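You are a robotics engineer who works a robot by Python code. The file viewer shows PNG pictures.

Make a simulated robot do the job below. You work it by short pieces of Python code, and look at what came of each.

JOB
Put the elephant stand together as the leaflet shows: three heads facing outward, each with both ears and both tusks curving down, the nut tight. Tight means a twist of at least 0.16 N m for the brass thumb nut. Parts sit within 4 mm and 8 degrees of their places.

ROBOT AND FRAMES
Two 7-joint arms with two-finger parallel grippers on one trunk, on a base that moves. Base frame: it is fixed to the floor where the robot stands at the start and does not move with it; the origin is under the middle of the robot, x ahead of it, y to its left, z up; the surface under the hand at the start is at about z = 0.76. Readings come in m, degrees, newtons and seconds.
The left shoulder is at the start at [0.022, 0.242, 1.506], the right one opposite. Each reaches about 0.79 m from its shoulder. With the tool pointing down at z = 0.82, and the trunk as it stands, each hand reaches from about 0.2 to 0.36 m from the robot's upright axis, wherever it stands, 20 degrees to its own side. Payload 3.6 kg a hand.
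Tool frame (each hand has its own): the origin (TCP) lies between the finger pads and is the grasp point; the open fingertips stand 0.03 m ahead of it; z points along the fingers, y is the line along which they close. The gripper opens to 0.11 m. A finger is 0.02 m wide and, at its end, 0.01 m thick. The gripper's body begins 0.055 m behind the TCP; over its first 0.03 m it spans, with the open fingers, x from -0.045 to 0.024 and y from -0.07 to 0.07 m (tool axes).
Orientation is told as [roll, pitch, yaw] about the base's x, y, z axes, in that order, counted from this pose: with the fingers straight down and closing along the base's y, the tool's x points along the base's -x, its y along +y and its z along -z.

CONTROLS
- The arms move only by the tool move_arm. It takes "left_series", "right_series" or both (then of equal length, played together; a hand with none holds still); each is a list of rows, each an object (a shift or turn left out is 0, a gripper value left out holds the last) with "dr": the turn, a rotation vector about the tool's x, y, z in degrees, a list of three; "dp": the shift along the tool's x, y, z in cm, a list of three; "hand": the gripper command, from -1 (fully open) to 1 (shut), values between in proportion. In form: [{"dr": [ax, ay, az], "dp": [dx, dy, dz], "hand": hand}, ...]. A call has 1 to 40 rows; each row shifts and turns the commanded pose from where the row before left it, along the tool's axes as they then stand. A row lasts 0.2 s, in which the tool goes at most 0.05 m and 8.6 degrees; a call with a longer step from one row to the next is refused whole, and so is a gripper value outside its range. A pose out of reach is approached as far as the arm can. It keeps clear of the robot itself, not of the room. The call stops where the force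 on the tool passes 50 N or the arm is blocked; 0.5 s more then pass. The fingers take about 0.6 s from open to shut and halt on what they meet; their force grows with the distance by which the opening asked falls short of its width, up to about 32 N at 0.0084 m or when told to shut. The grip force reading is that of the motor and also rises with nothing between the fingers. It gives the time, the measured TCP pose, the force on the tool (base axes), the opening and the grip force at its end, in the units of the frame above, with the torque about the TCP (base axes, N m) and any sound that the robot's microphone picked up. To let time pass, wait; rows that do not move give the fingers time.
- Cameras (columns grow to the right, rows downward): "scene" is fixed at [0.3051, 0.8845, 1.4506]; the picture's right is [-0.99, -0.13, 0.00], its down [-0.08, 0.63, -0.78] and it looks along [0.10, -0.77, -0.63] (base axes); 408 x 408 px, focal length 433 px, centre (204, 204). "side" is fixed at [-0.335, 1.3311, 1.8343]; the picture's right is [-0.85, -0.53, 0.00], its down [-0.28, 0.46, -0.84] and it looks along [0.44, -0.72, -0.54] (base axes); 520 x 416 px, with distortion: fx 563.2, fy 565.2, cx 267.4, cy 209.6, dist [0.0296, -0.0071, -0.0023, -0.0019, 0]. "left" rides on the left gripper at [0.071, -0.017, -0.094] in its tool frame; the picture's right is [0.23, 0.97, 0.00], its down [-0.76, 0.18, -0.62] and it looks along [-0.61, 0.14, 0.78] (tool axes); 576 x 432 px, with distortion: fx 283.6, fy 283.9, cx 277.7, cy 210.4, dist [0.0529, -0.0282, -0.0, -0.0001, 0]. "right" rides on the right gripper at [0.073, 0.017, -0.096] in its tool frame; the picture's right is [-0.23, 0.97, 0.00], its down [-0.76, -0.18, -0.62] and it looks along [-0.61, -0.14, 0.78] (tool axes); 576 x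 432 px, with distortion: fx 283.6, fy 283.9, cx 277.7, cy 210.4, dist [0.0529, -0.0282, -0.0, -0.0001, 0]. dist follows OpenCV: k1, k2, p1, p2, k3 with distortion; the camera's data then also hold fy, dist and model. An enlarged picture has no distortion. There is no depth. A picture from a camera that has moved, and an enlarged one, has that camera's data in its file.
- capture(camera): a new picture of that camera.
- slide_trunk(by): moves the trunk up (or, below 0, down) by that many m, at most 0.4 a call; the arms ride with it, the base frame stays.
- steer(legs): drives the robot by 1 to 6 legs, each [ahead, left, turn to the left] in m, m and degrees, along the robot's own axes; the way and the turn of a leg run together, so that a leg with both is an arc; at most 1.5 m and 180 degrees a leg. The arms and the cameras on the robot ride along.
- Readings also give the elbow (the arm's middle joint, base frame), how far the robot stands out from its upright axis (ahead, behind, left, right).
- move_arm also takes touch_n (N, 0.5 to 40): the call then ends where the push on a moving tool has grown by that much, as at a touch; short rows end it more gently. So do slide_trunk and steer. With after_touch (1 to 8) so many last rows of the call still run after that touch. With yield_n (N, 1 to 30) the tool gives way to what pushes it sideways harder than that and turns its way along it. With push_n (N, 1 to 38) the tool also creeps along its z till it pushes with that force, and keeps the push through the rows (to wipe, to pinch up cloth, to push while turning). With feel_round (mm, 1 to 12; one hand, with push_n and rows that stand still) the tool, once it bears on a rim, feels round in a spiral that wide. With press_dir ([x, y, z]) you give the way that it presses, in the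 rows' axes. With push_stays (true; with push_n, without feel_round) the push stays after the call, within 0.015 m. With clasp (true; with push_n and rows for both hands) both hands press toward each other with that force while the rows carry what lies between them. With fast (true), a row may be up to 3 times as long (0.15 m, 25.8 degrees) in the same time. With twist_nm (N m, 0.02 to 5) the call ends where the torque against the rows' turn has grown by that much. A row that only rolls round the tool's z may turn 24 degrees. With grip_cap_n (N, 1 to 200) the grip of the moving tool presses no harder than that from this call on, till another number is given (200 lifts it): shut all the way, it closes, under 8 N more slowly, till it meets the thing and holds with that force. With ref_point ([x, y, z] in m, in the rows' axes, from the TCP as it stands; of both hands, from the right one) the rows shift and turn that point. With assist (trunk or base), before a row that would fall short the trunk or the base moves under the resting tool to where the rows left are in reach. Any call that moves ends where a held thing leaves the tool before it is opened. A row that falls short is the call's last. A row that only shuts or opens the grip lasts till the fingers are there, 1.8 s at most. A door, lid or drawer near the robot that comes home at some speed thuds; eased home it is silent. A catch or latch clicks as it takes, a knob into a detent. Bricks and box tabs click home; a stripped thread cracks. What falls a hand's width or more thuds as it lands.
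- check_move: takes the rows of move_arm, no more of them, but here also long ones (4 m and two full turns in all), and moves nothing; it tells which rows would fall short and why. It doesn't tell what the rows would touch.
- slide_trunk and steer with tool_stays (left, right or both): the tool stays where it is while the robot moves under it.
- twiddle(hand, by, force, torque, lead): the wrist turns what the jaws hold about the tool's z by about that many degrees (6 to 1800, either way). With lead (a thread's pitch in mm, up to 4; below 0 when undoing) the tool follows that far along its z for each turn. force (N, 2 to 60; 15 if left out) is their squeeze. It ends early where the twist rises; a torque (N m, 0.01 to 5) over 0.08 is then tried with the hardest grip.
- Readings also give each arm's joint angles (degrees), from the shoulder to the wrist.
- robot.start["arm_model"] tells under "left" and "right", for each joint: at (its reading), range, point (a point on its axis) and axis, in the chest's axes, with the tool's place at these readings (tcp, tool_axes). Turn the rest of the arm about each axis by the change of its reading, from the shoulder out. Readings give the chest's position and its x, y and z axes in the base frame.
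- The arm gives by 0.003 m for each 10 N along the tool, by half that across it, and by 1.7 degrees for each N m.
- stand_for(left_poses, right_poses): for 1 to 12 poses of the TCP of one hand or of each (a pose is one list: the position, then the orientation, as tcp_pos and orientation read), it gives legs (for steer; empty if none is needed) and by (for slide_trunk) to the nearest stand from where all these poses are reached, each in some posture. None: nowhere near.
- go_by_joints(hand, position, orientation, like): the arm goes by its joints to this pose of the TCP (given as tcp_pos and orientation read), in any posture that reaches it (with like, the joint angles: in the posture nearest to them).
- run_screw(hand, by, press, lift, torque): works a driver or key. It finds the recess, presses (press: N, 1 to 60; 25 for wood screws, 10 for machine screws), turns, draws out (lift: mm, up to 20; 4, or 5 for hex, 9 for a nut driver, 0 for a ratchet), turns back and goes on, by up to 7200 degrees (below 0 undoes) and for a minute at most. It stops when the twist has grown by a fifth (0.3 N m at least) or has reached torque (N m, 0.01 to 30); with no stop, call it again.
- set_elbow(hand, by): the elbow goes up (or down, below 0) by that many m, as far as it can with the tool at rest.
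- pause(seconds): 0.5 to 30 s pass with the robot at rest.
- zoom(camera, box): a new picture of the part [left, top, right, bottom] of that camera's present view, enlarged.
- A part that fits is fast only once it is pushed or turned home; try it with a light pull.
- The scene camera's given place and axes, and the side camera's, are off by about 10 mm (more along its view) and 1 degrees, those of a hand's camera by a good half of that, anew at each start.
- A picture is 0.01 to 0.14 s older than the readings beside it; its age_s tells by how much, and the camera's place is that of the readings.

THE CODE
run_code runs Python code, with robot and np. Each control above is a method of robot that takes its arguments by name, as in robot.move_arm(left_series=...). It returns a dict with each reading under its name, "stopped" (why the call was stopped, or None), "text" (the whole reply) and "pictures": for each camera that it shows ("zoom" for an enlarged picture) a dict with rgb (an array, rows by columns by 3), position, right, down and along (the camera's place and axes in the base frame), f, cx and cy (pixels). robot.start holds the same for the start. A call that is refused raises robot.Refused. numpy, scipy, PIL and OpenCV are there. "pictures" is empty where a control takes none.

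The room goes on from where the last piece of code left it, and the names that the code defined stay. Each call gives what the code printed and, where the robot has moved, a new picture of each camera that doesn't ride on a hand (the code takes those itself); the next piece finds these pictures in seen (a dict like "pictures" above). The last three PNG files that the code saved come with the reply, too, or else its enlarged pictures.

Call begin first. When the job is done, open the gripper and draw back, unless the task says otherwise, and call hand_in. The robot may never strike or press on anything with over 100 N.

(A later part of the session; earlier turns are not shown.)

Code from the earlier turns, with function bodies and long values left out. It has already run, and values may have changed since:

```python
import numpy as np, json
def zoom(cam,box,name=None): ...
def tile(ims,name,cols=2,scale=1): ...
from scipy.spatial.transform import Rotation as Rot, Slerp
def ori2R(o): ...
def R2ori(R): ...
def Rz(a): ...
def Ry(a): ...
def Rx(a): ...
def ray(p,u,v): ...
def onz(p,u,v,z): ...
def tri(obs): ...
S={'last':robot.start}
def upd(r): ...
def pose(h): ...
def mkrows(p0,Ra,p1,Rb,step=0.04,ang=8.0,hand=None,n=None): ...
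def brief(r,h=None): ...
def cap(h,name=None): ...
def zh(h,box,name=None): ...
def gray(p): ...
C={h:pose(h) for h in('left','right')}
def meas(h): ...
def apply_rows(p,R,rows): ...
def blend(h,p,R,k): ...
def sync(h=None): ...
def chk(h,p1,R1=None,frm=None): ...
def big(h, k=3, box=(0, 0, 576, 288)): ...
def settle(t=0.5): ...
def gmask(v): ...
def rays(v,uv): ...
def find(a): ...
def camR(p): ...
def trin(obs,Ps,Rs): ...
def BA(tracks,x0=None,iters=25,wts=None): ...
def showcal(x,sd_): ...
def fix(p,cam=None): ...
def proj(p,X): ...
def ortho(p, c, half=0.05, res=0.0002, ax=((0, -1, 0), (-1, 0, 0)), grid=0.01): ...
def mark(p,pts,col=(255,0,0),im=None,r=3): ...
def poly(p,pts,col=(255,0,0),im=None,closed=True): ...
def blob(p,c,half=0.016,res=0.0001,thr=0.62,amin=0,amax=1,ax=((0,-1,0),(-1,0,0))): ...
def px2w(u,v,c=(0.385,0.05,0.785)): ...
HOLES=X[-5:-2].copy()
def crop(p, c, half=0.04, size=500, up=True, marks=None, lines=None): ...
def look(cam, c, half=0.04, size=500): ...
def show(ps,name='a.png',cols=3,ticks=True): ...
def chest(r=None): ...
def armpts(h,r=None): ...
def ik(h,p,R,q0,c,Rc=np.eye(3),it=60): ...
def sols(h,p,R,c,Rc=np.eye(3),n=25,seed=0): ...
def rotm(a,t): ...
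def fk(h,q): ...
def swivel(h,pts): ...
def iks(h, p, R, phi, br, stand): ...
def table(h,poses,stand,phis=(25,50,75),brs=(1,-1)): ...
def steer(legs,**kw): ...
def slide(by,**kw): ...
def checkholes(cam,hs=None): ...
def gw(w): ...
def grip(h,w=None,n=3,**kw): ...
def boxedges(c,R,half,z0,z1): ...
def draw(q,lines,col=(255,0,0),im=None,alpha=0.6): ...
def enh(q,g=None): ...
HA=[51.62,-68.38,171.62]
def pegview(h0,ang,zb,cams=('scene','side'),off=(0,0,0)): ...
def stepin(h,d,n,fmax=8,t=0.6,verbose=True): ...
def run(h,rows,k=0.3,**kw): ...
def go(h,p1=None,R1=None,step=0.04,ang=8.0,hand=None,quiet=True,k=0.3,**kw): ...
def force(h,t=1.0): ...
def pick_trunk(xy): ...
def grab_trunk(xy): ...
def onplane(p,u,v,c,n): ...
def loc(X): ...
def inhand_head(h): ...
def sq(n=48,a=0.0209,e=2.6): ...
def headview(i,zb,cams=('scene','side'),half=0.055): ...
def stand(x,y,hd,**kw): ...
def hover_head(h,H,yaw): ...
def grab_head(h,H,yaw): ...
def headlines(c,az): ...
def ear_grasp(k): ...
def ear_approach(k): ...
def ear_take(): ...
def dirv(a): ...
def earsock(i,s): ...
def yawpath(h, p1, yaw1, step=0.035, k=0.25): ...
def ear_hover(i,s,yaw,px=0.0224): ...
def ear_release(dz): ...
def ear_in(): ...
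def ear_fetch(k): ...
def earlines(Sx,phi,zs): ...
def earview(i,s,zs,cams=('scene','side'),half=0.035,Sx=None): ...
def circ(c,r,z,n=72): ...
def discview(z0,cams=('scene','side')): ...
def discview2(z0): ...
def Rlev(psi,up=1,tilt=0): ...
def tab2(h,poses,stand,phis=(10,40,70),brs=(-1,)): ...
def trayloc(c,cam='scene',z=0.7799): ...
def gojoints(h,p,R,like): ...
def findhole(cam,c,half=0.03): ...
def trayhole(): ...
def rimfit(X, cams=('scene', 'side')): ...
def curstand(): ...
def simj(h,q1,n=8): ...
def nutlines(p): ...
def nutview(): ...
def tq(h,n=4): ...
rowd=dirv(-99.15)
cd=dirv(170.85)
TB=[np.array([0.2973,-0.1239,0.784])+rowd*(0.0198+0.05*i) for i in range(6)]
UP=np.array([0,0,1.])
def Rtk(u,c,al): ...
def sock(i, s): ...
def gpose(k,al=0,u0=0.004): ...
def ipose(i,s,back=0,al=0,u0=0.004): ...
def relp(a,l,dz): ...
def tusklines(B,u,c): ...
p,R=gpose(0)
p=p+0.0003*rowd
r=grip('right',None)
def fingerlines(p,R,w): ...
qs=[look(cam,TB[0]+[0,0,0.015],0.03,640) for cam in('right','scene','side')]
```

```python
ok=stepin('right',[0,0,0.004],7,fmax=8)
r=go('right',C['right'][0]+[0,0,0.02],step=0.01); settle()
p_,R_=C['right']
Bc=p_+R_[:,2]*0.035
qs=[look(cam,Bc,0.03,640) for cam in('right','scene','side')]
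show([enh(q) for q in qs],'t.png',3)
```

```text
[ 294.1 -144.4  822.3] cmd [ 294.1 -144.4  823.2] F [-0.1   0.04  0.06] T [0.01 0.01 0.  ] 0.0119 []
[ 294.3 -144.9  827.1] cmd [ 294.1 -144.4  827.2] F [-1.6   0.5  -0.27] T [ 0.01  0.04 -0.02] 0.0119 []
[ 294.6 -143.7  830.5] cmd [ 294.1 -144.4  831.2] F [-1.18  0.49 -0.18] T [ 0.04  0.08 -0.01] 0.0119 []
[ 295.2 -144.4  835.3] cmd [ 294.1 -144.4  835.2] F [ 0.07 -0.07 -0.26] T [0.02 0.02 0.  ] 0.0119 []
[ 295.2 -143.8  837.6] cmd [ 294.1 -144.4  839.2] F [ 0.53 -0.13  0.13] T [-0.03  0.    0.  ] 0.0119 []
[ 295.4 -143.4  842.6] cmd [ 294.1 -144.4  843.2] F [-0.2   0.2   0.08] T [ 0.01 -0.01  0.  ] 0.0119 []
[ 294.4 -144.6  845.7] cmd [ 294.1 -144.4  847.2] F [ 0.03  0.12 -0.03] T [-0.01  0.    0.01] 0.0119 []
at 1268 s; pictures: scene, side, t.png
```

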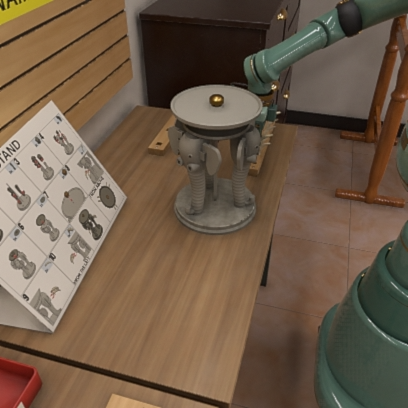

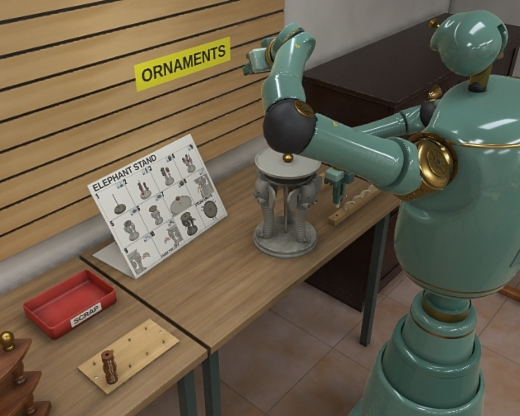

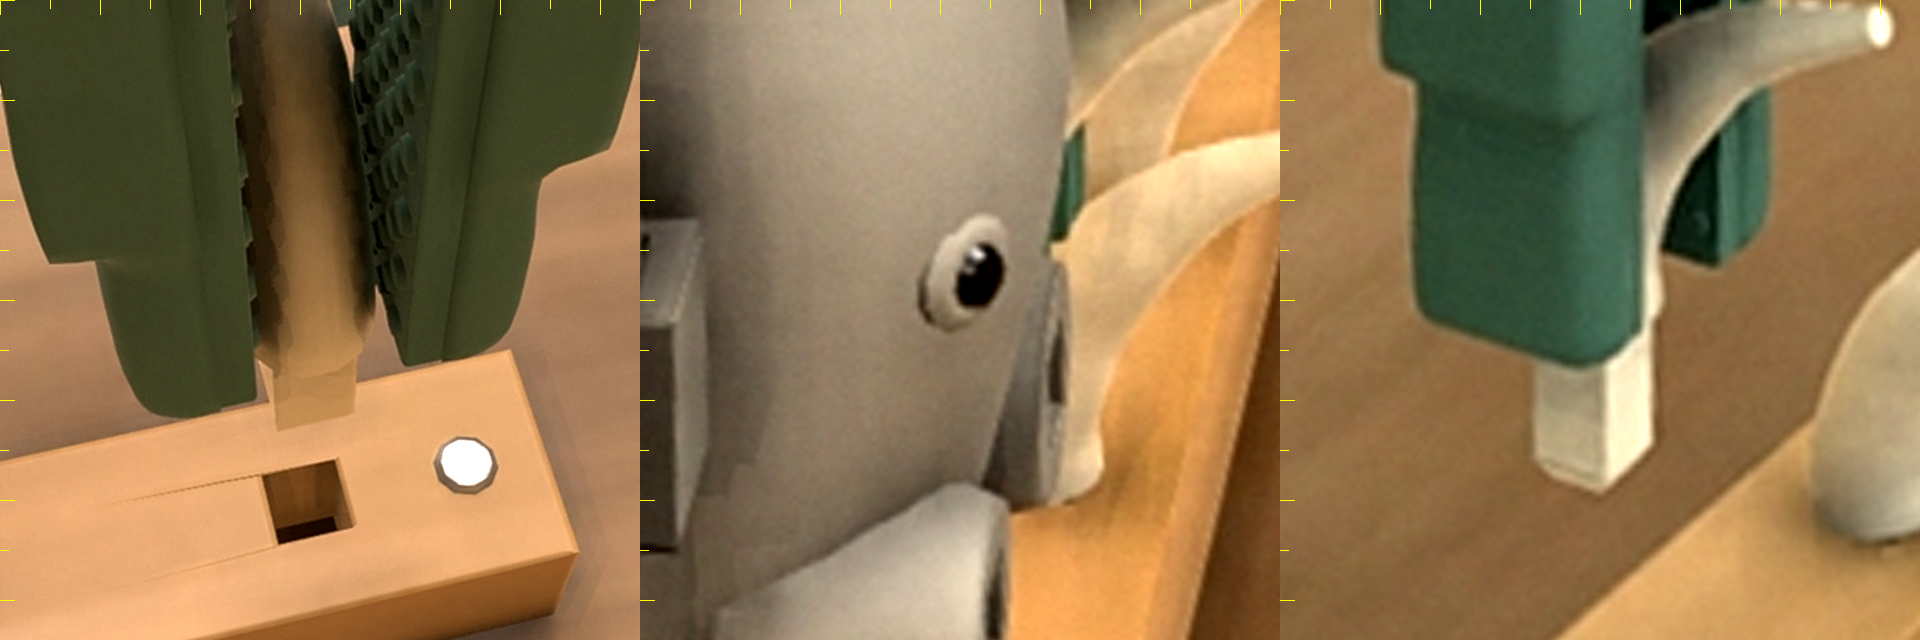

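```python
pi_,Ri=ipose(2,1,0.045,u0=0.005); pe,_=ipose(2,1,0.0,u0=0.005)
Rg=gpose(0)[1]; Rm=Rg@Rot.from_rotvec(0.5*Rot.from_matrix(Rg.T@Ri).as_rotvec()).as_matrix()
way=[([0.22,-0.15,0.92],Rg),([0.20,-0.10,0.934],Rm),([0.20,-0.03,0.934],Ri),(pi_,Ri)]
print(chk('right',pe,Ri,frm=way)); print(pi_,pe)
```

```text
every row is in reach
[0.2111 0.0458 0.9342] [0.2557 0.0392 0.9342]
at 1268 s; pictures: scene, side
```

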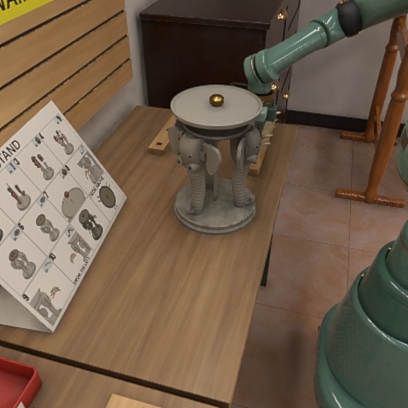

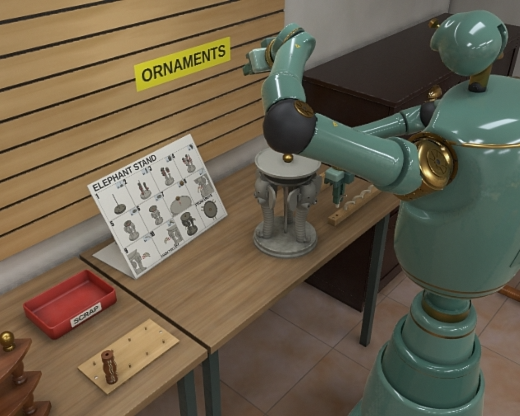

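```python
for q,Q in way: r=go('right',q,Q)
settle(); brief(S['last'],'right'); print(S['last']['right_joint angles'],S['last']['right_elbow'])
def sq(c,a,b,w):
    return np.array([c+w/2*(i*a+j*b) for i,j in[(-1,-1),(1,-1),(1,1),(-1,1),(-1,-1)]])
def peglines(B,u,c,L=0.015,w=0.008):
    n=np.cross(u,c); s0=sq(B,c,n,w); s1=sq(B-u*L,c,n,w); return [s0,s1]+[np.array([s0[i],s1[i]]) for i in range(4)]
def socklines(i,s,off=0):
    c=sock(i,s)+off; n=dirv(HA[i]+90); t=np.linspace(0,2*np.pi,37)[:,None]
    return [sq(c,UP,n,0.0084),c+0.0085*(np.cos(t)*UP+np.sin(t)*n)]
def tview(h,i,s,half=0.035,u0=0.005,cams=None,size=640,name='t.png',nolines=False):
    p_,R_=C[h]; B=p_+R_[:,2]*(0.03+u0); u=-R_[:,2]; c=-R_[:,0]
    ctr=(sock(i,s)+B)/2
    qs=[look(cam,ctr,half,size) for cam in (cams or (h,'scene','side'))]
    ims=[]
    for q in qs:
        e=enh(q); im=draw(e,tusklines(B,u,c)[1:]+peglines(B,u,c)); im=draw(e,socklines(i,1)+socklines(i,-1),(0,0,255),im); ims.append(e['rgb'] if nolines else im)
    show(ims,name,3); return qs
qs=tview('right',2,1,0.04)
```

```text
right p [0.2103 0.0455 0.9361] o [90.9, 89.6, -97.5] F [-0.6, 0.0, -0.5] T [0.01, 0.01, -0.02] w 0.0116 g 31.8 stop None
[36.7, 11.1, -104.6, 96.8, -14.8, -125.2, -35.1] [0.0206, -0.2056, 1.0169]
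at 1273 s; pictures: scene, side, t.png
```

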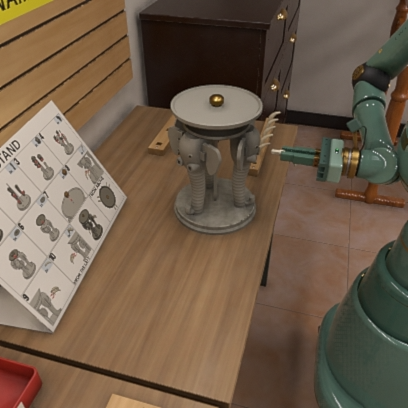

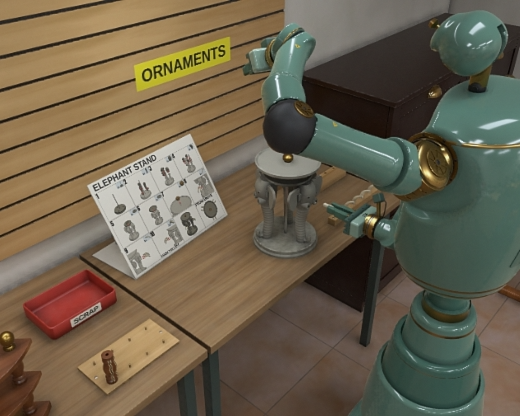

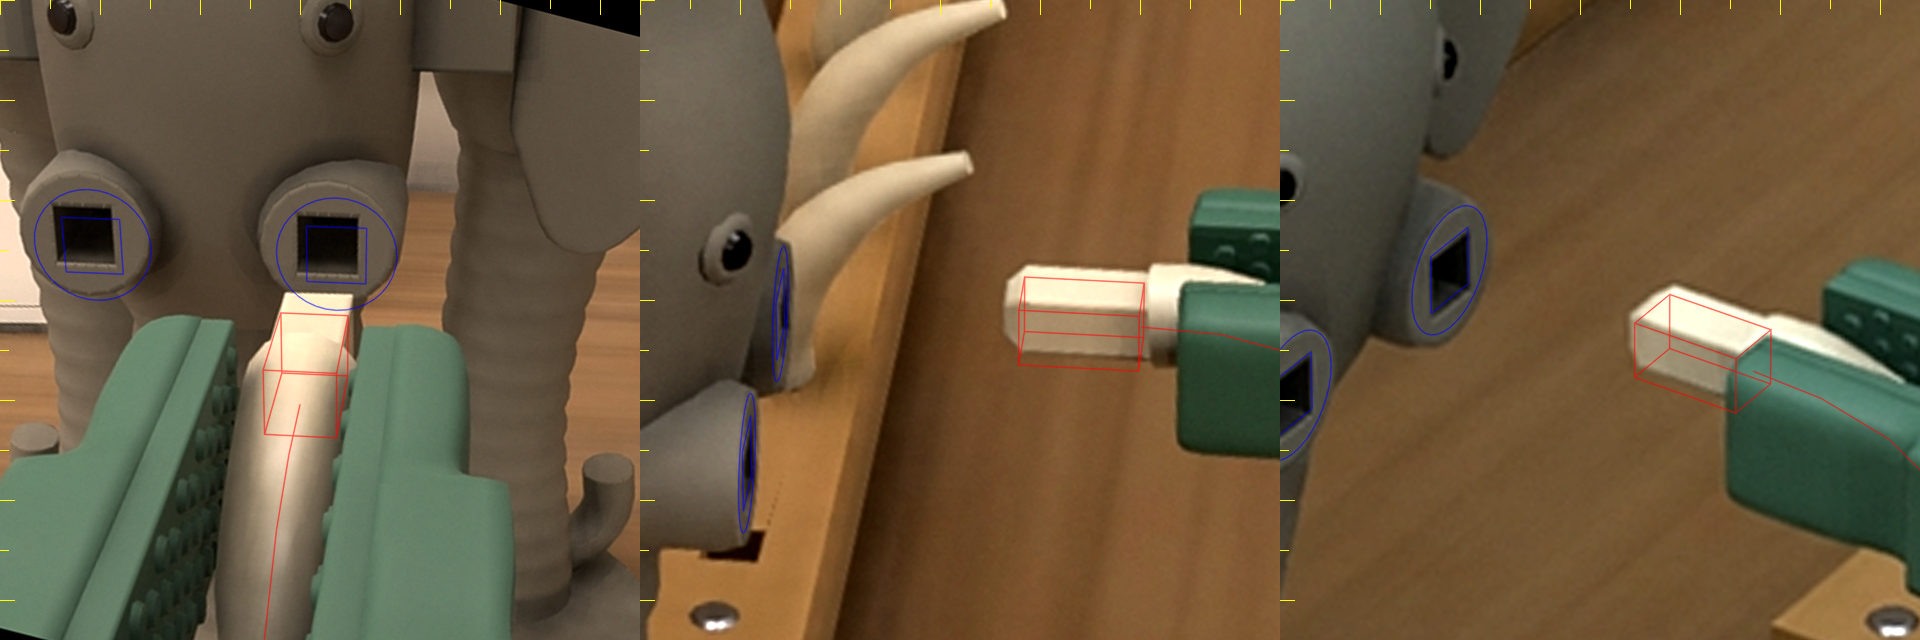

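```python
def tmove(h,i,dr=0,dl=0,dz=0,k=0.0,**kw):
    # dr inward, dl to the left as seen from the hand, dz up (mm)
    return go(h,C[h][0]+(-dr*dirv(HA[i])+dl*dirv(HA[i]-90)+dz*UP)/1000,k=k,step=0.01,**kw)
print(C['right'][0])
tmove('right',2,23.5,1.4,-1.2); settle(); print(meas('right')[0],C['right'][0])
qs=tview('right',2,1,0.018)
```

```text
[0.2108 0.0458 0.9349]
[0.2366 0.0439 0.9325] [0.2343 0.0437 0.9337]
at 1275 s; pictures: scene, side, t.png
```

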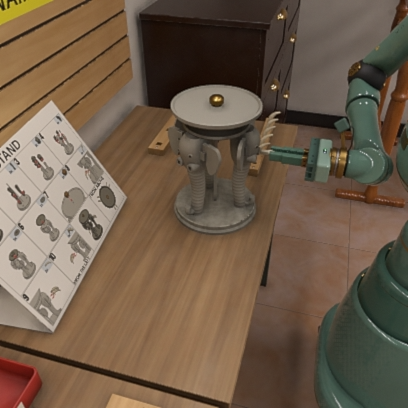

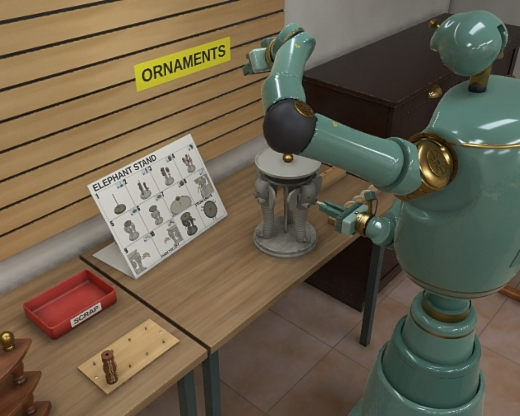

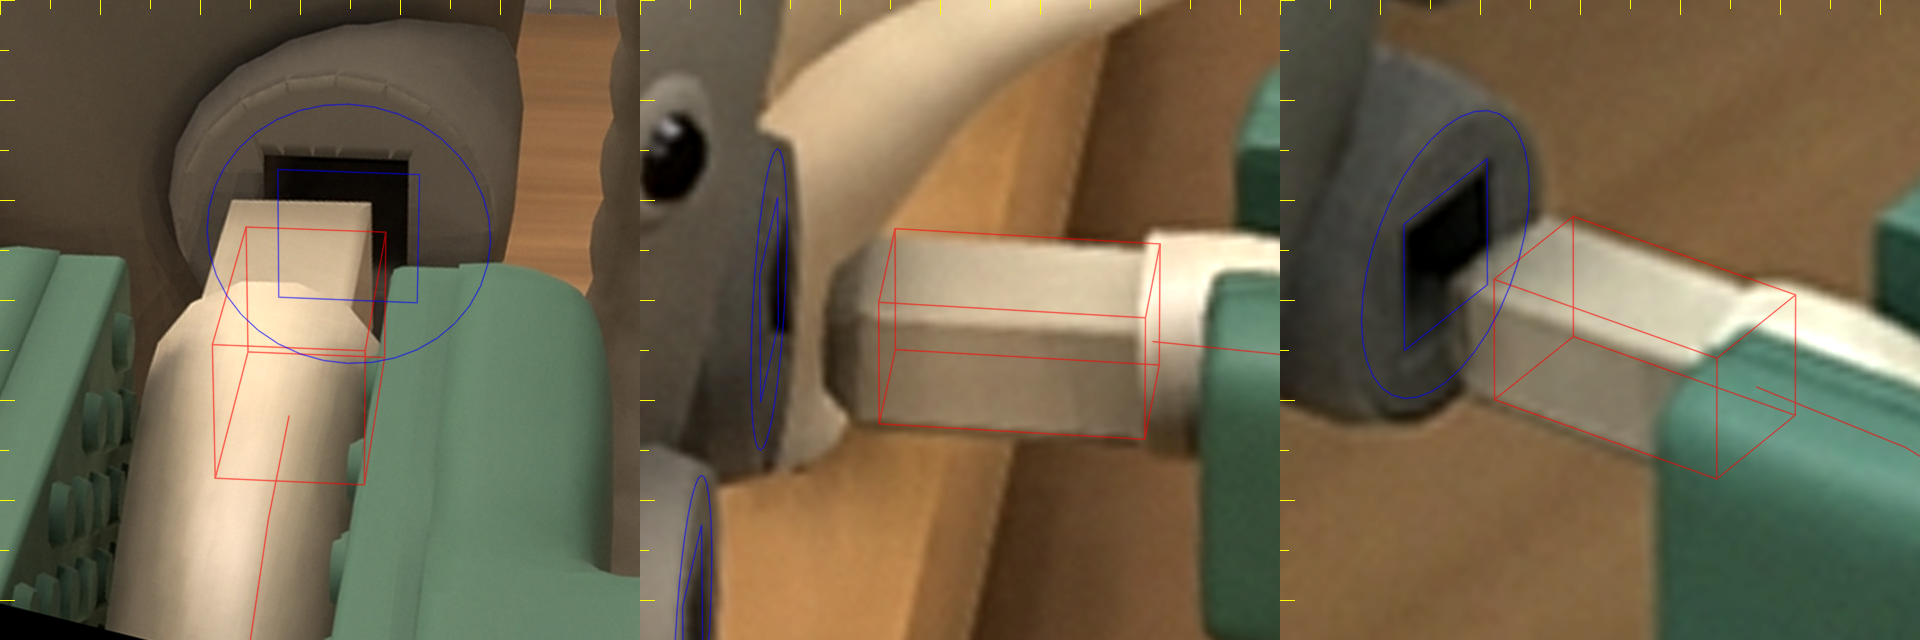

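```python
tmove('right',2,1.0,-1.4,0.5); settle(); print(meas('right')[0],C['right'][0])
qs=tview('right',2,1,0.018)
```

```text
[0.2367 0.0415 0.9319] [0.235  0.0422 0.9342]
at 1276 s; pictures: scene, side, t.png
```

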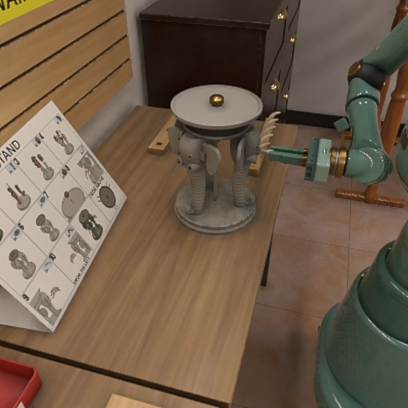

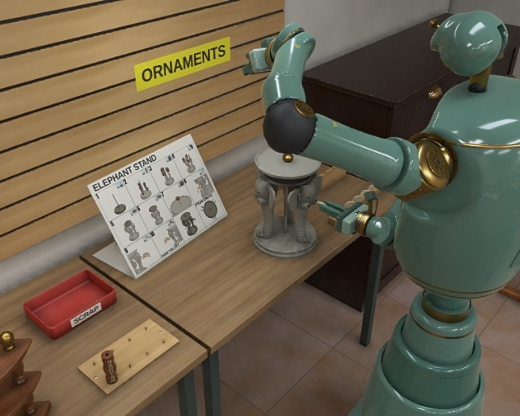

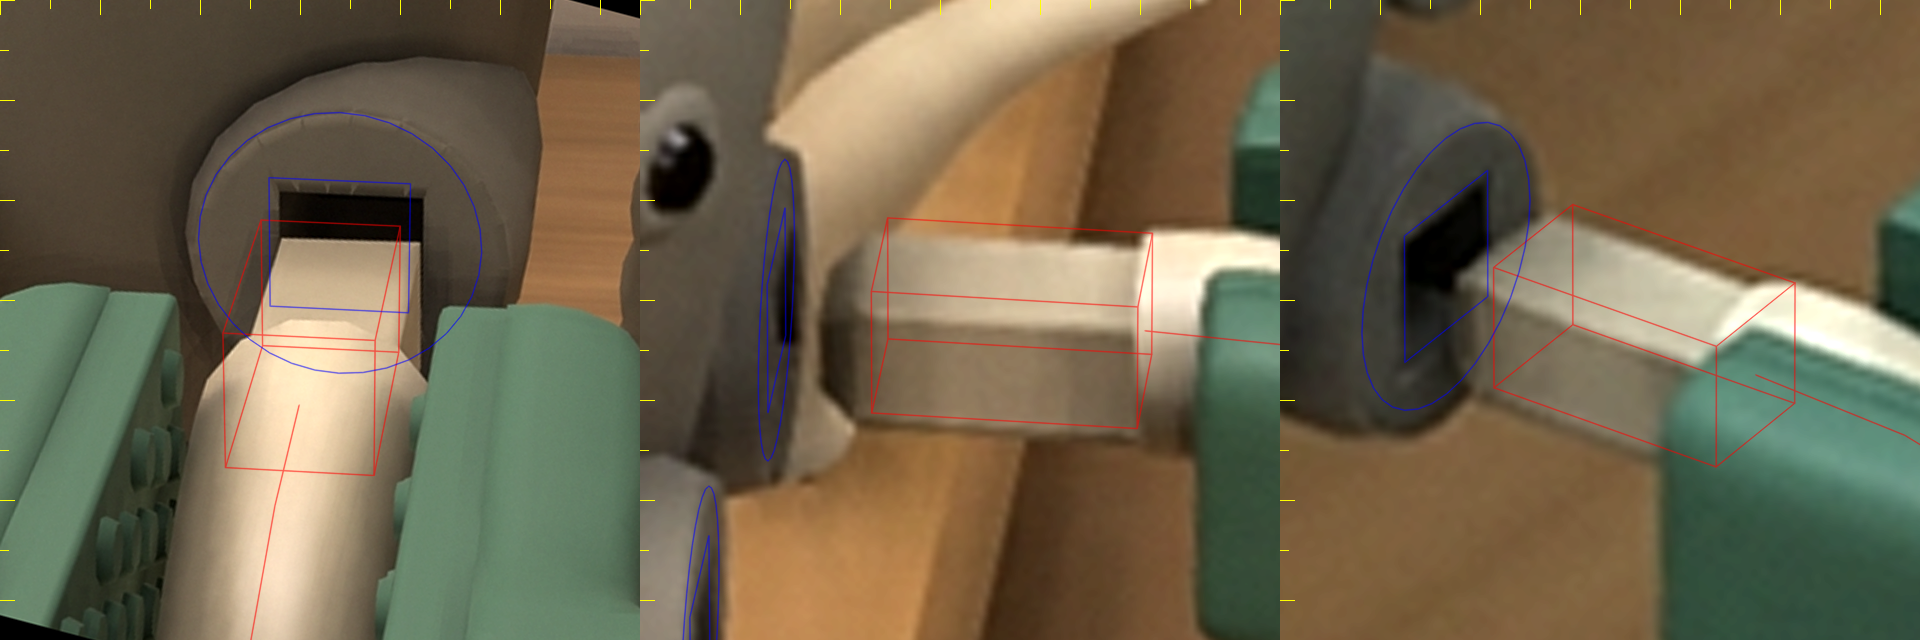

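```python
tmove('right',2,0.5,0.3,0.9); settle(); print(meas('right')[0],C['right'][0])
ok=stepin('right',-dirv(HA[2])*0.0015,8,fmax=4)
qs=tview('right',2,1,0.018)
```

```text
[0.237  0.0428 0.934 ] [0.2356 0.0424 0.9351]
[239.4  43.7 934.7] cmd [237.1  42.2 935.1] F [-0.02  0.22  0.13] T [-0.05  0.06 -0.01] 0.0116 []
[239.4  42.6 934.3] cmd [238.5  42.  935.1] F [ 0.21  0.03 -0.15] T [-0.02  0.02  0.  ] 0.0116 []
[241.7  42.1 934.2] cmd [240.   41.8 935.1] F [ 0.09 -0.1  -1.12] T [ 0.01  0.07 -0.01] 0.0116 []
[241.3  42.2 934.6] cmd [241.5  41.5 935.1] F [-0.21 -0.84 -1.1 ] T [ 0.02  0.05 -0.03] 0.0116 []
[244.6  41.3 935.1] cmd [243.   41.3 935.1] F [-0.14 -0.03 -0.98] T [0.   0.02 0.  ] 0.0116 []
[244.8  41.7 934. ] cmd [244.5  41.1 935.1] F [-0.03 -0.18  0.31] T [-0.02  0.01 -0.03] 0.0116 []
[245.7  41.3 933.8] cmd [246.   40.9 935.1] F [-0.54  0.44  0.62] T [ 0.02 -0.06  0.  ] 0.0116 []
[248.2  40.7 932.9] cmd [247.5  40.7 935.1] F [-0.58  1.36  1.71] T [-0.04 -0.07  0.07] 0.0116 []
at 1286 s; pictures: scene, side, t.png
```

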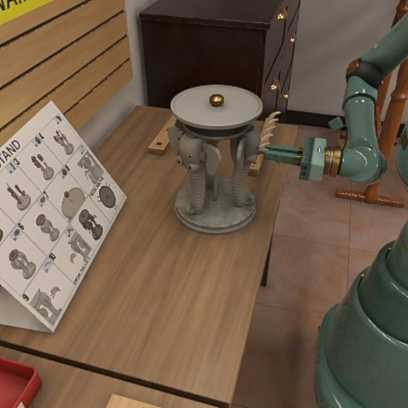

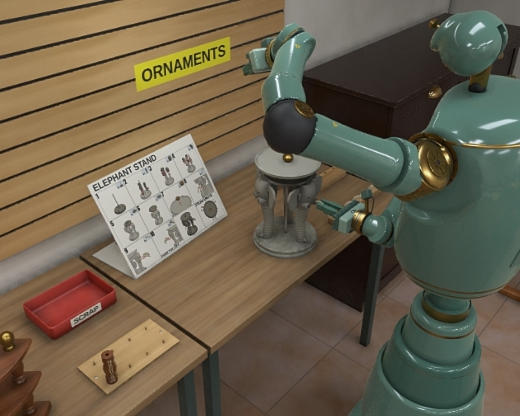

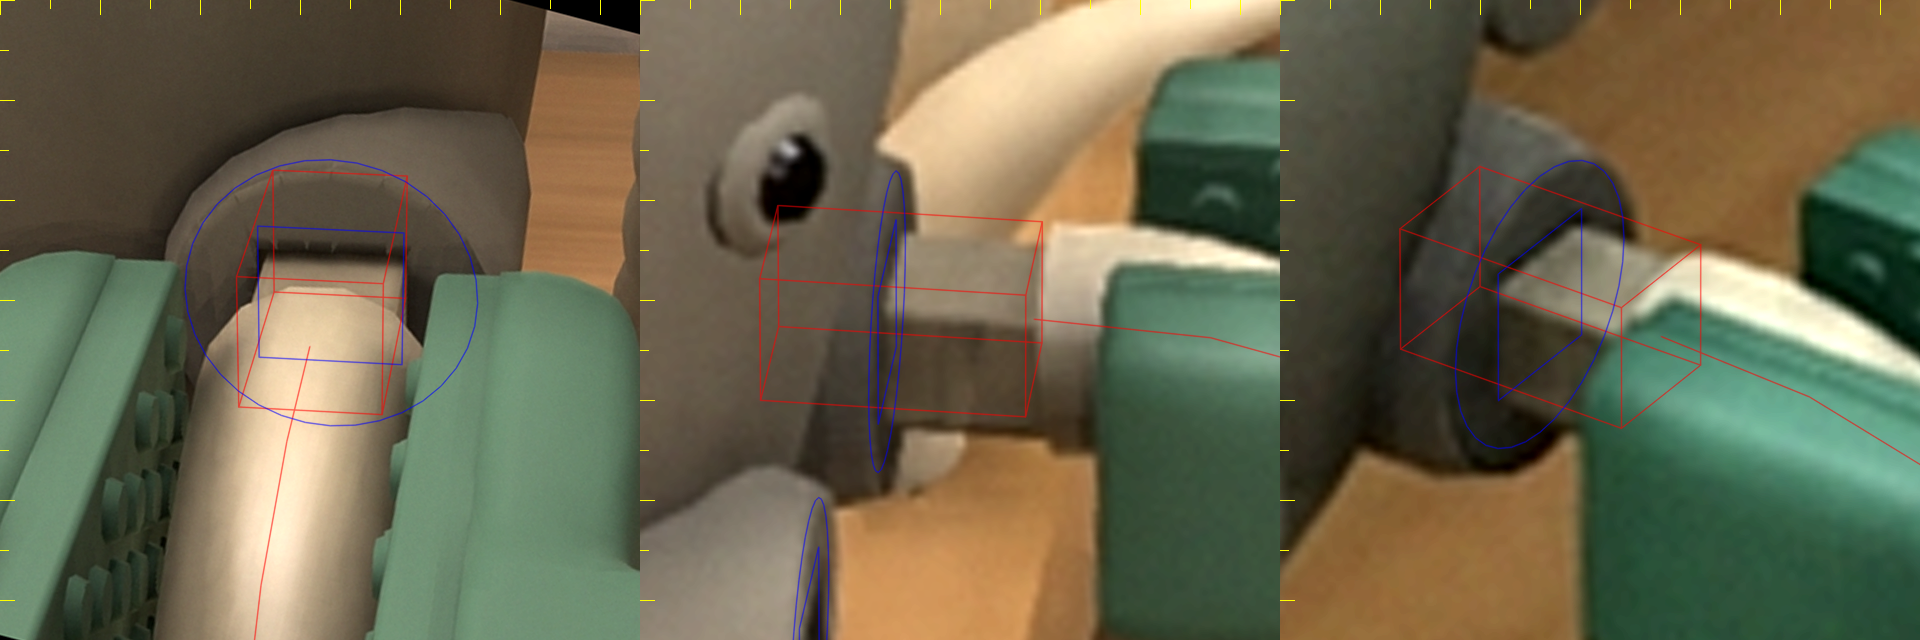

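```python
def feed(h,i,n,step=1.2,fmax=6,gain=0.2):
    u=-dirv(HA[i]); F=force(h,0.5)[0]
    for k in range(n):
        Fl=F-u*(F@u); Fl=Fl*(np.linalg.norm(Fl)>0.8); cor=np.clip(Fl*gain,-0.6,0.6)
        r=go(h,C[h][0]+(u*step+cor)/1000,k=0.0); F,T=force(h,0.6); pm=meas(h)[0]
        rel=lambda p: np.round(np.array([(p-np.r_[HOLES[i][:2],0])@dirv(HA[i]),(p-np.r_[HOLES[i][:2],0])@dirv(HA[i]-90),p[2]])*1000,1)
        print('meas',rel(pm),'cmd',rel(C[h][0]),'Fax %.1f Fleft %.1f Fz %.1f'%(-(F@u),F@dirv(HA[i]-90),F[2]),T,S['last'][h+'_gripper_width'])
        if -(F@u)>fmax or r['stopped']: return False
    return True
ok=feed('right',2,10)
qs=tview('right',2,1,0.018,nolines=True)
```

```text
meas [ 75.1 -17.3 932.6] cmd [ 75.1 -17.  935.4] Fax 0.6 Fleft -0.2 Fz 1.7 [-0.03 -0.06 -0.02] 0.0116
meas [ 73.8 -15.9 934.1] cmd [ 73.9 -17.1 935.8] Fax -0.1 Fleft -0.3 Fz -0.2 [ 0.01 -0.02 -0.03] 0.0116
meas [ 72.1 -16.6 933.7] cmd [ 72.7 -17.1 935.8] Fax -0.2 Fleft -0.4 Fz -0.7 [ 0.    0.04 -0.01] 0.0116
meas [ 71.2 -16.9 933.5] cmd [ 71.5 -17.2 935.6] Fax -0.1 Fleft -0.4 Fz -0.5 [0.01 0.02 0.  ] 0.0116
meas [ 67.3 -16.3 934.4] cmd [ 70.3 -17.2 935.6] Fax 0.3 Fleft -0.5 Fz -0.8 [ 0.    0.04 -0.01] 0.0116
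meas [ 68.2 -17.  933.7] cmd [ 69.1 -17.3 935.5] Fax 0.1 Fleft -1.2 Fz 0.1 [-0.01 -0.01 -0.08] 0.0116
meas [ 68.4 -16.8 933.5] cmd [ 67.9 -17.5 935.5] Fax 1.7 Fleft 0.2 Fz 0.3 [ 0.    0.01 -0.02] 0.0116
meas [ 68.3 -17.  933.3] cmd [ 66.7 -17.5 935.5] Fax 2.9 Fleft 0.6 Fz 0.7 [-0.01 -0.05  0.01] 0.0116
meas [ 68.2 -17.  933.4] cmd [ 65.5 -17.4 935.6] Fax 4.9 Fleft 0.2 Fz -0.8 [ 0.02  0.06 -0.01] 0.0116
meas [ 68.1 -17.  933.3] cmd [ 64.3 -17.3 935.4] Fax 9.3 Fleft -1.8 Fz 1.6 [ 0.    0.01 -0.06] 0.0116
at 1297 s; pictures: scene, side, t.png
```

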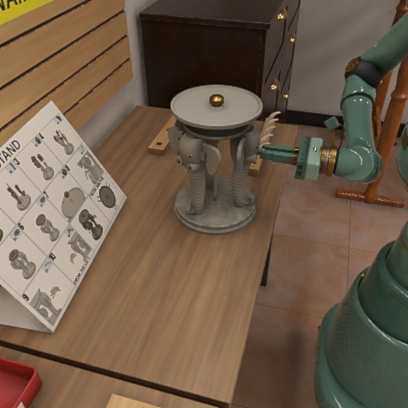

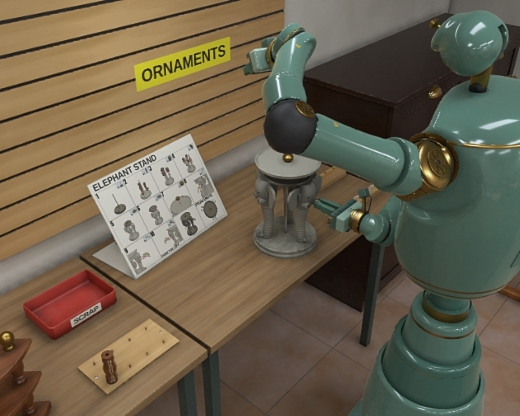

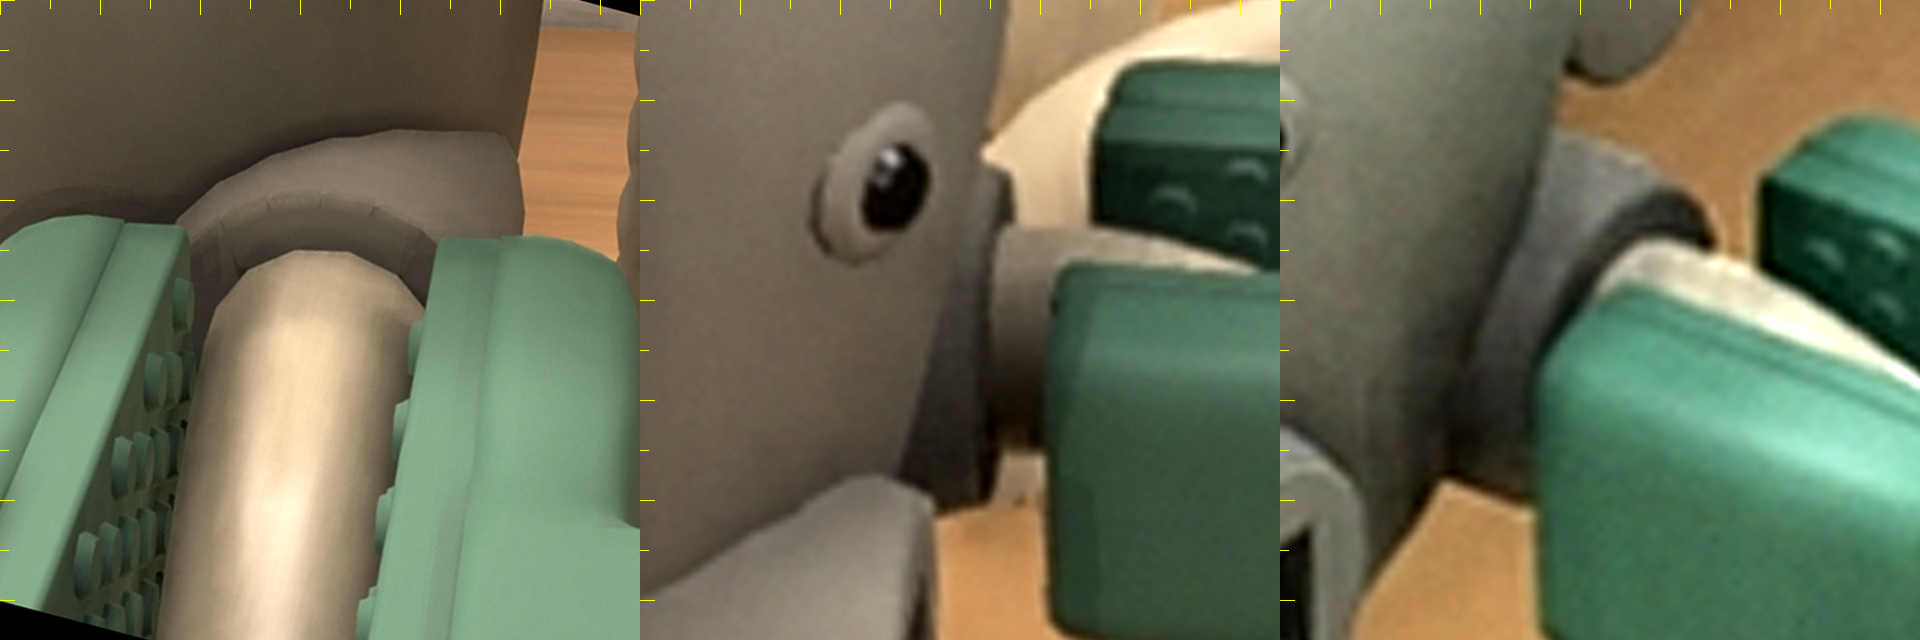

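```python
for k in range(6):
    ok=feed('right',2,1,step=-1.2,fmax=20)
    if force('right',0.5)[0]@(-dirv(HA[2]))>2.5: break
qs=tview('right',2,1,0.018,nolines=True)
```

```text
meas [ 68.  -16.9 933.4] cmd [ 65.5 -17.7 935.8] Fax 7.0 Fleft -1.0 Fz -0.6 [ 0.02  0.03 -0.02] 0.0116
meas [ 67.9 -17.2 933.6] cmd [ 66.7 -18.  935.7] Fax 3.1 Fleft 0.7 Fz -0.6 [-0.03  0.01  0.02] 0.0116
meas [ 66.9 -17.8 933.6] cmd [ 67.9 -18.  935.7] Fax 1.1 Fleft 0.1 Fz -1.3 [0.04 0.03 0.  ] 0.0116
meas [ 67.2 -17.8 933.7] cmd [ 69.1 -18.  935.5] Fax -0.2 Fleft 0.2 Fz -2.2 [ 0.    0.13 -0.02] 0.0116
meas [ 67.7 -16.6 934.2] cmd [ 70.3 -18.  935. ] Fax -0.2 Fleft 0.7 Fz 0.3 [0.02 0.   0.06] 0.0116
meas [ 70.1 -18.6 933.6] cmd [ 71.5 -17.8 935.1] Fax -0.7 Fleft 0.6 Fz 0.9 [ 0.01 -0.08  0.03] 0.0116
at 1309 s; pictures: scene, side, t.png
```

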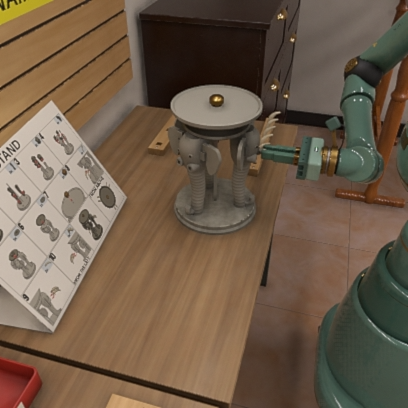

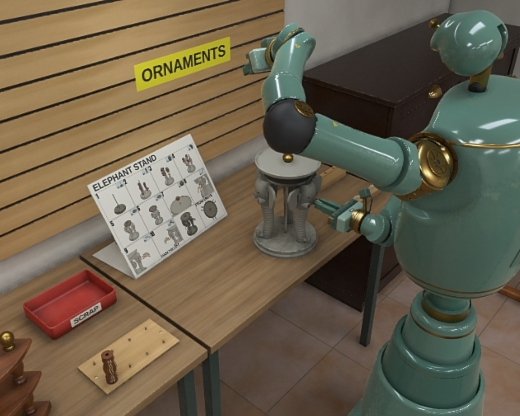

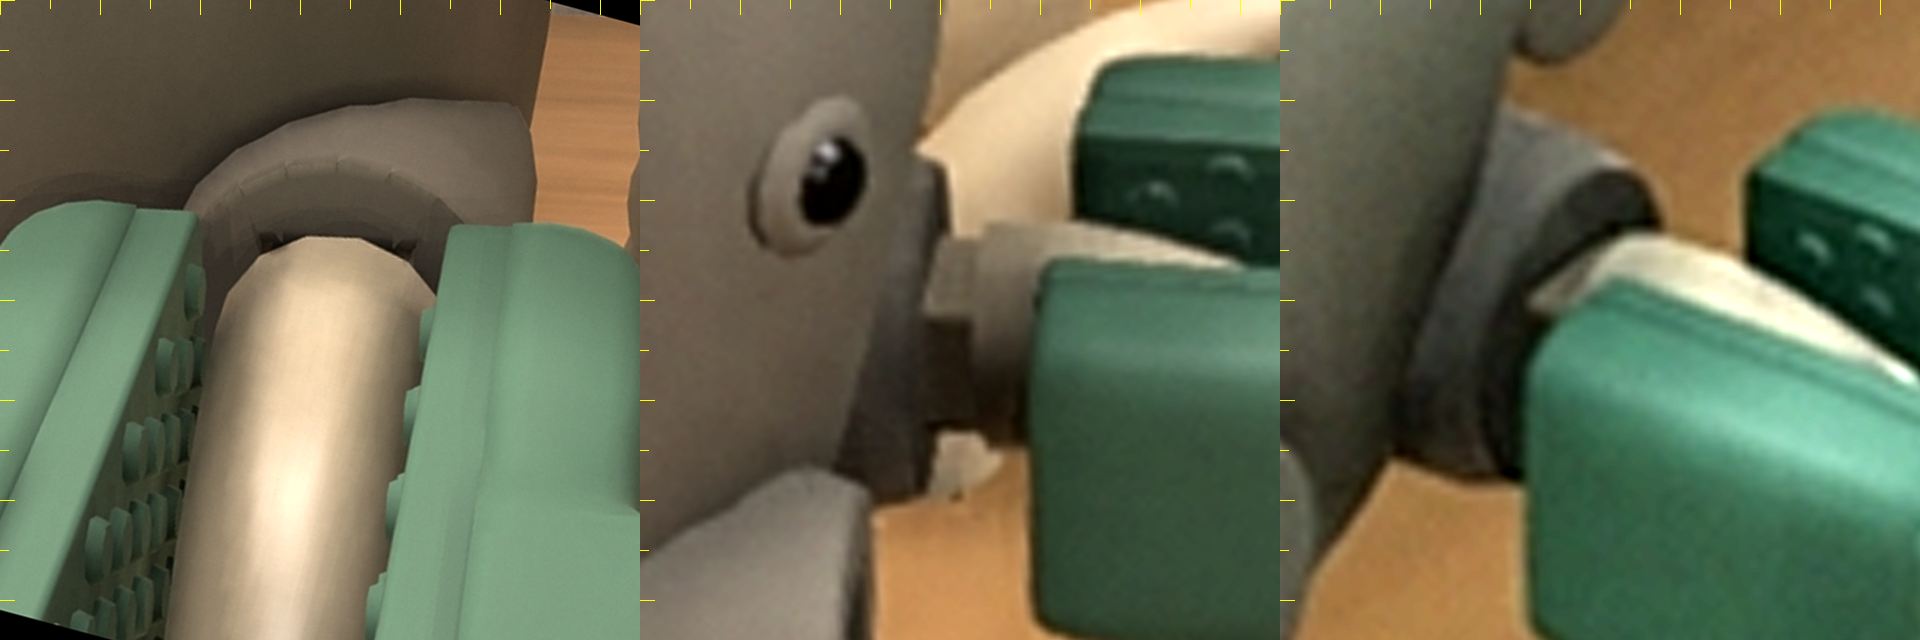

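```python
ok=feed('right',2,8,step=1.0,fmax=2.5)
def release(h,i,w=0.019,back=60):
    r=grip(h,w); F=force(h,0.5)[0]; print('open',S['last'][h+'_gripper_width'],F)
    r=go(h,C[h][0]+dirv(HA[i])*back/1000,step=0.005,touch_n=2.5,quiet=False); settle()
release('right',2)
def tcheck(h,i,name='t.png',half=0.04,cams=None,ss=(1,-1)):
    c=(sock(i,1)+sock(i,-1))/2+0.012*dirv(HA[i])-0.008*UP
    qs=[look(cam,c,half,640) for cam in (cams or (h,'scene','side'))]
    L=sum([tusklines(sock(i,s),dirv(HA[i]),-UP) for s in ss],[])
    show([draw(enh(q),L,alpha=0.45) for q in qs],name,3); return qs
qs=tcheck('right',2,ss=(1,))
```

```text
meas [ 69.7 -18.5 933.8] cmd [ 70.5 -17.6 935.3] Fax 0.3 Fleft 0.2 Fz 0.2 [ 0.01 -0.03  0.  ] 0.0116
meas [ 68.2 -17.7 933.3] cmd [ 69.5 -17.6 935.3] Fax 0.1 Fleft 0.1 Fz -0.7 [ 0.03  0.02 -0.01] 0.0116
meas [ 68.2 -16.9 935.1] cmd [ 68.5 -17.6 935.3] Fax 0.0 Fleft 0.0 Fz -0.9 [ 0.    0.04 -0.03] 0.0116
meas [ 68.1 -16.8 934.9] cmd [ 67.5 -17.6 935.1] Fax 2.5 Fleft -1.4 Fz 0.4 [ 0.02  0.02 -0.04] 0.0116
meas [ 68.  -16.9 934.9] cmd [ 66.5 -17.9 935.2] Fax 3.3 Fleft 0.1 Fz 0.6 [0.01 0.   0.01] 0.0116
open 0.0189 [ 0.01 -0.2   0.12]
right p [0.1977 0.0482 0.9341] o [9.7, 90.0, -178.6] F [-0.8, -0.3, 0.2] T [-0.01, -0.02, 0.01] w 0.0189 g 0.0 stop None
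   err mm [-0.2  0.7 -1.1] deg 0.15
at 1319 s; pictures: scene, side, t.png
```

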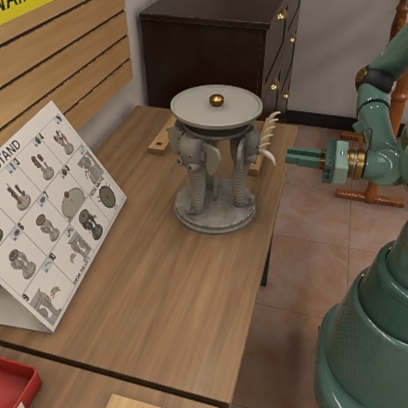

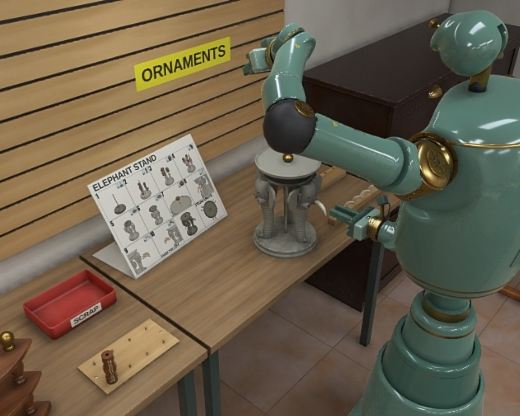

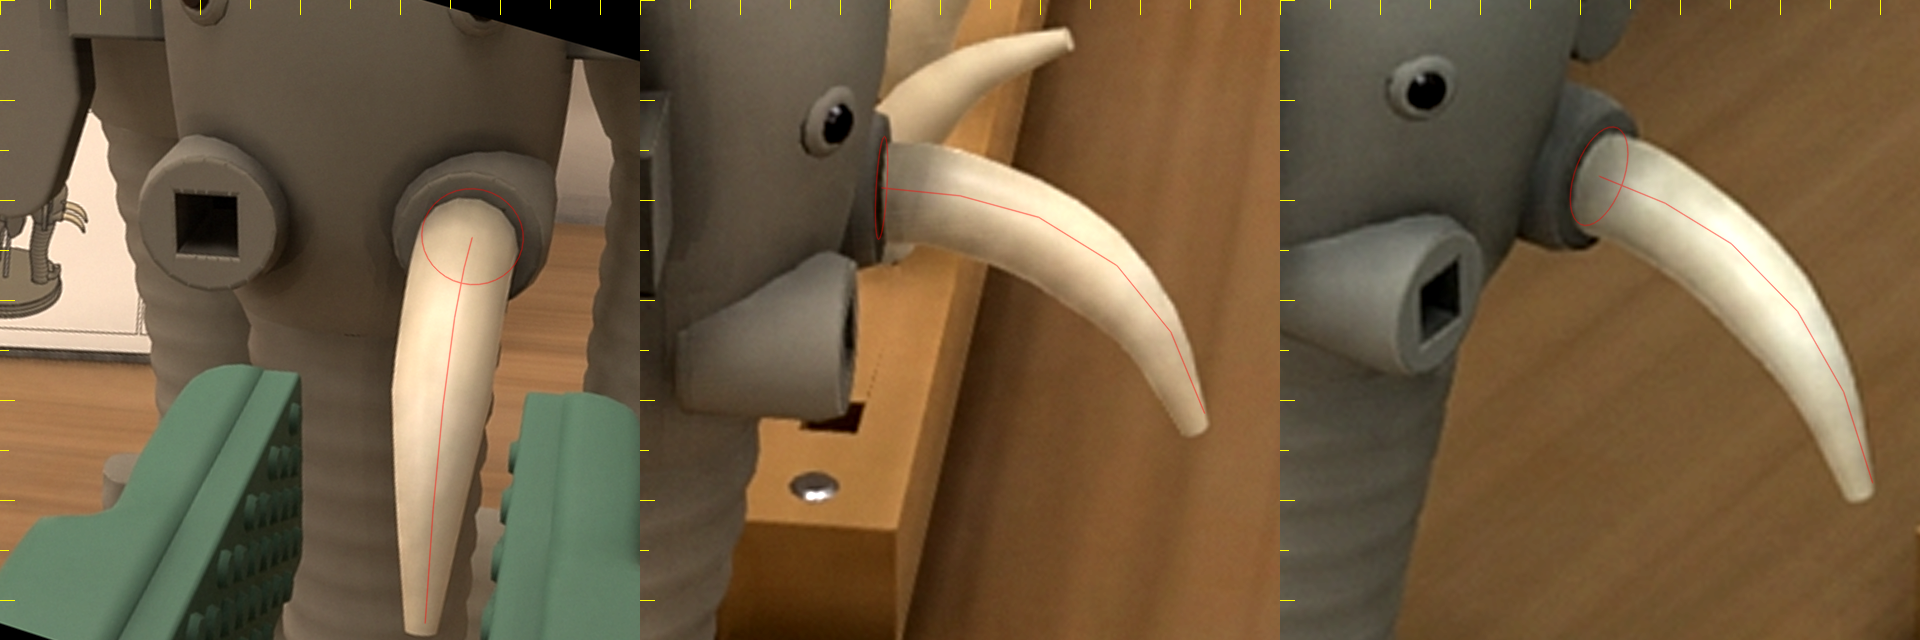

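```python
go('right',[0.19,-0.03,0.934],Ri); go('right',[0.20,-0.10,0.934],Rm); go('right',[0.22,-0.17,0.92],Rg,hand=gw(0.032))
def pick(h,k,look_=True):
    p,R=gpose(k,u0=0.005); p=p+0.0008*rowd
    go(h,p+[0,0,0.06],R,step=0.03); go(h,p+[0,0,0.045],R,step=0.01)
    r=go(h,p,R,step=0.01,touch_n=3,k=0.0); settle()
    e=p-meas(h)[0]; print('err',e*1000,r['stopped'],S['last'][h+'_joint angles'])
    qs=[look(cam,TB[k]+[0,0,0.015],0.03,640) for cam in(h,'scene','side')]
    show([draw(enh(q),tusklines(TB[k],UP,cd)+fingerlines(p,R,S['last'][h+'_gripper_width'])) for q in qs],'t.png',3)
pick('right',1)
```

```text
err [ 0.1732  1.8984 -1.1   ] None [56.6, 34.9, -82.0, 77.2, 86.4, -83.2, -109.9]
at 1328 s; pictures: scene, side, t.png
```

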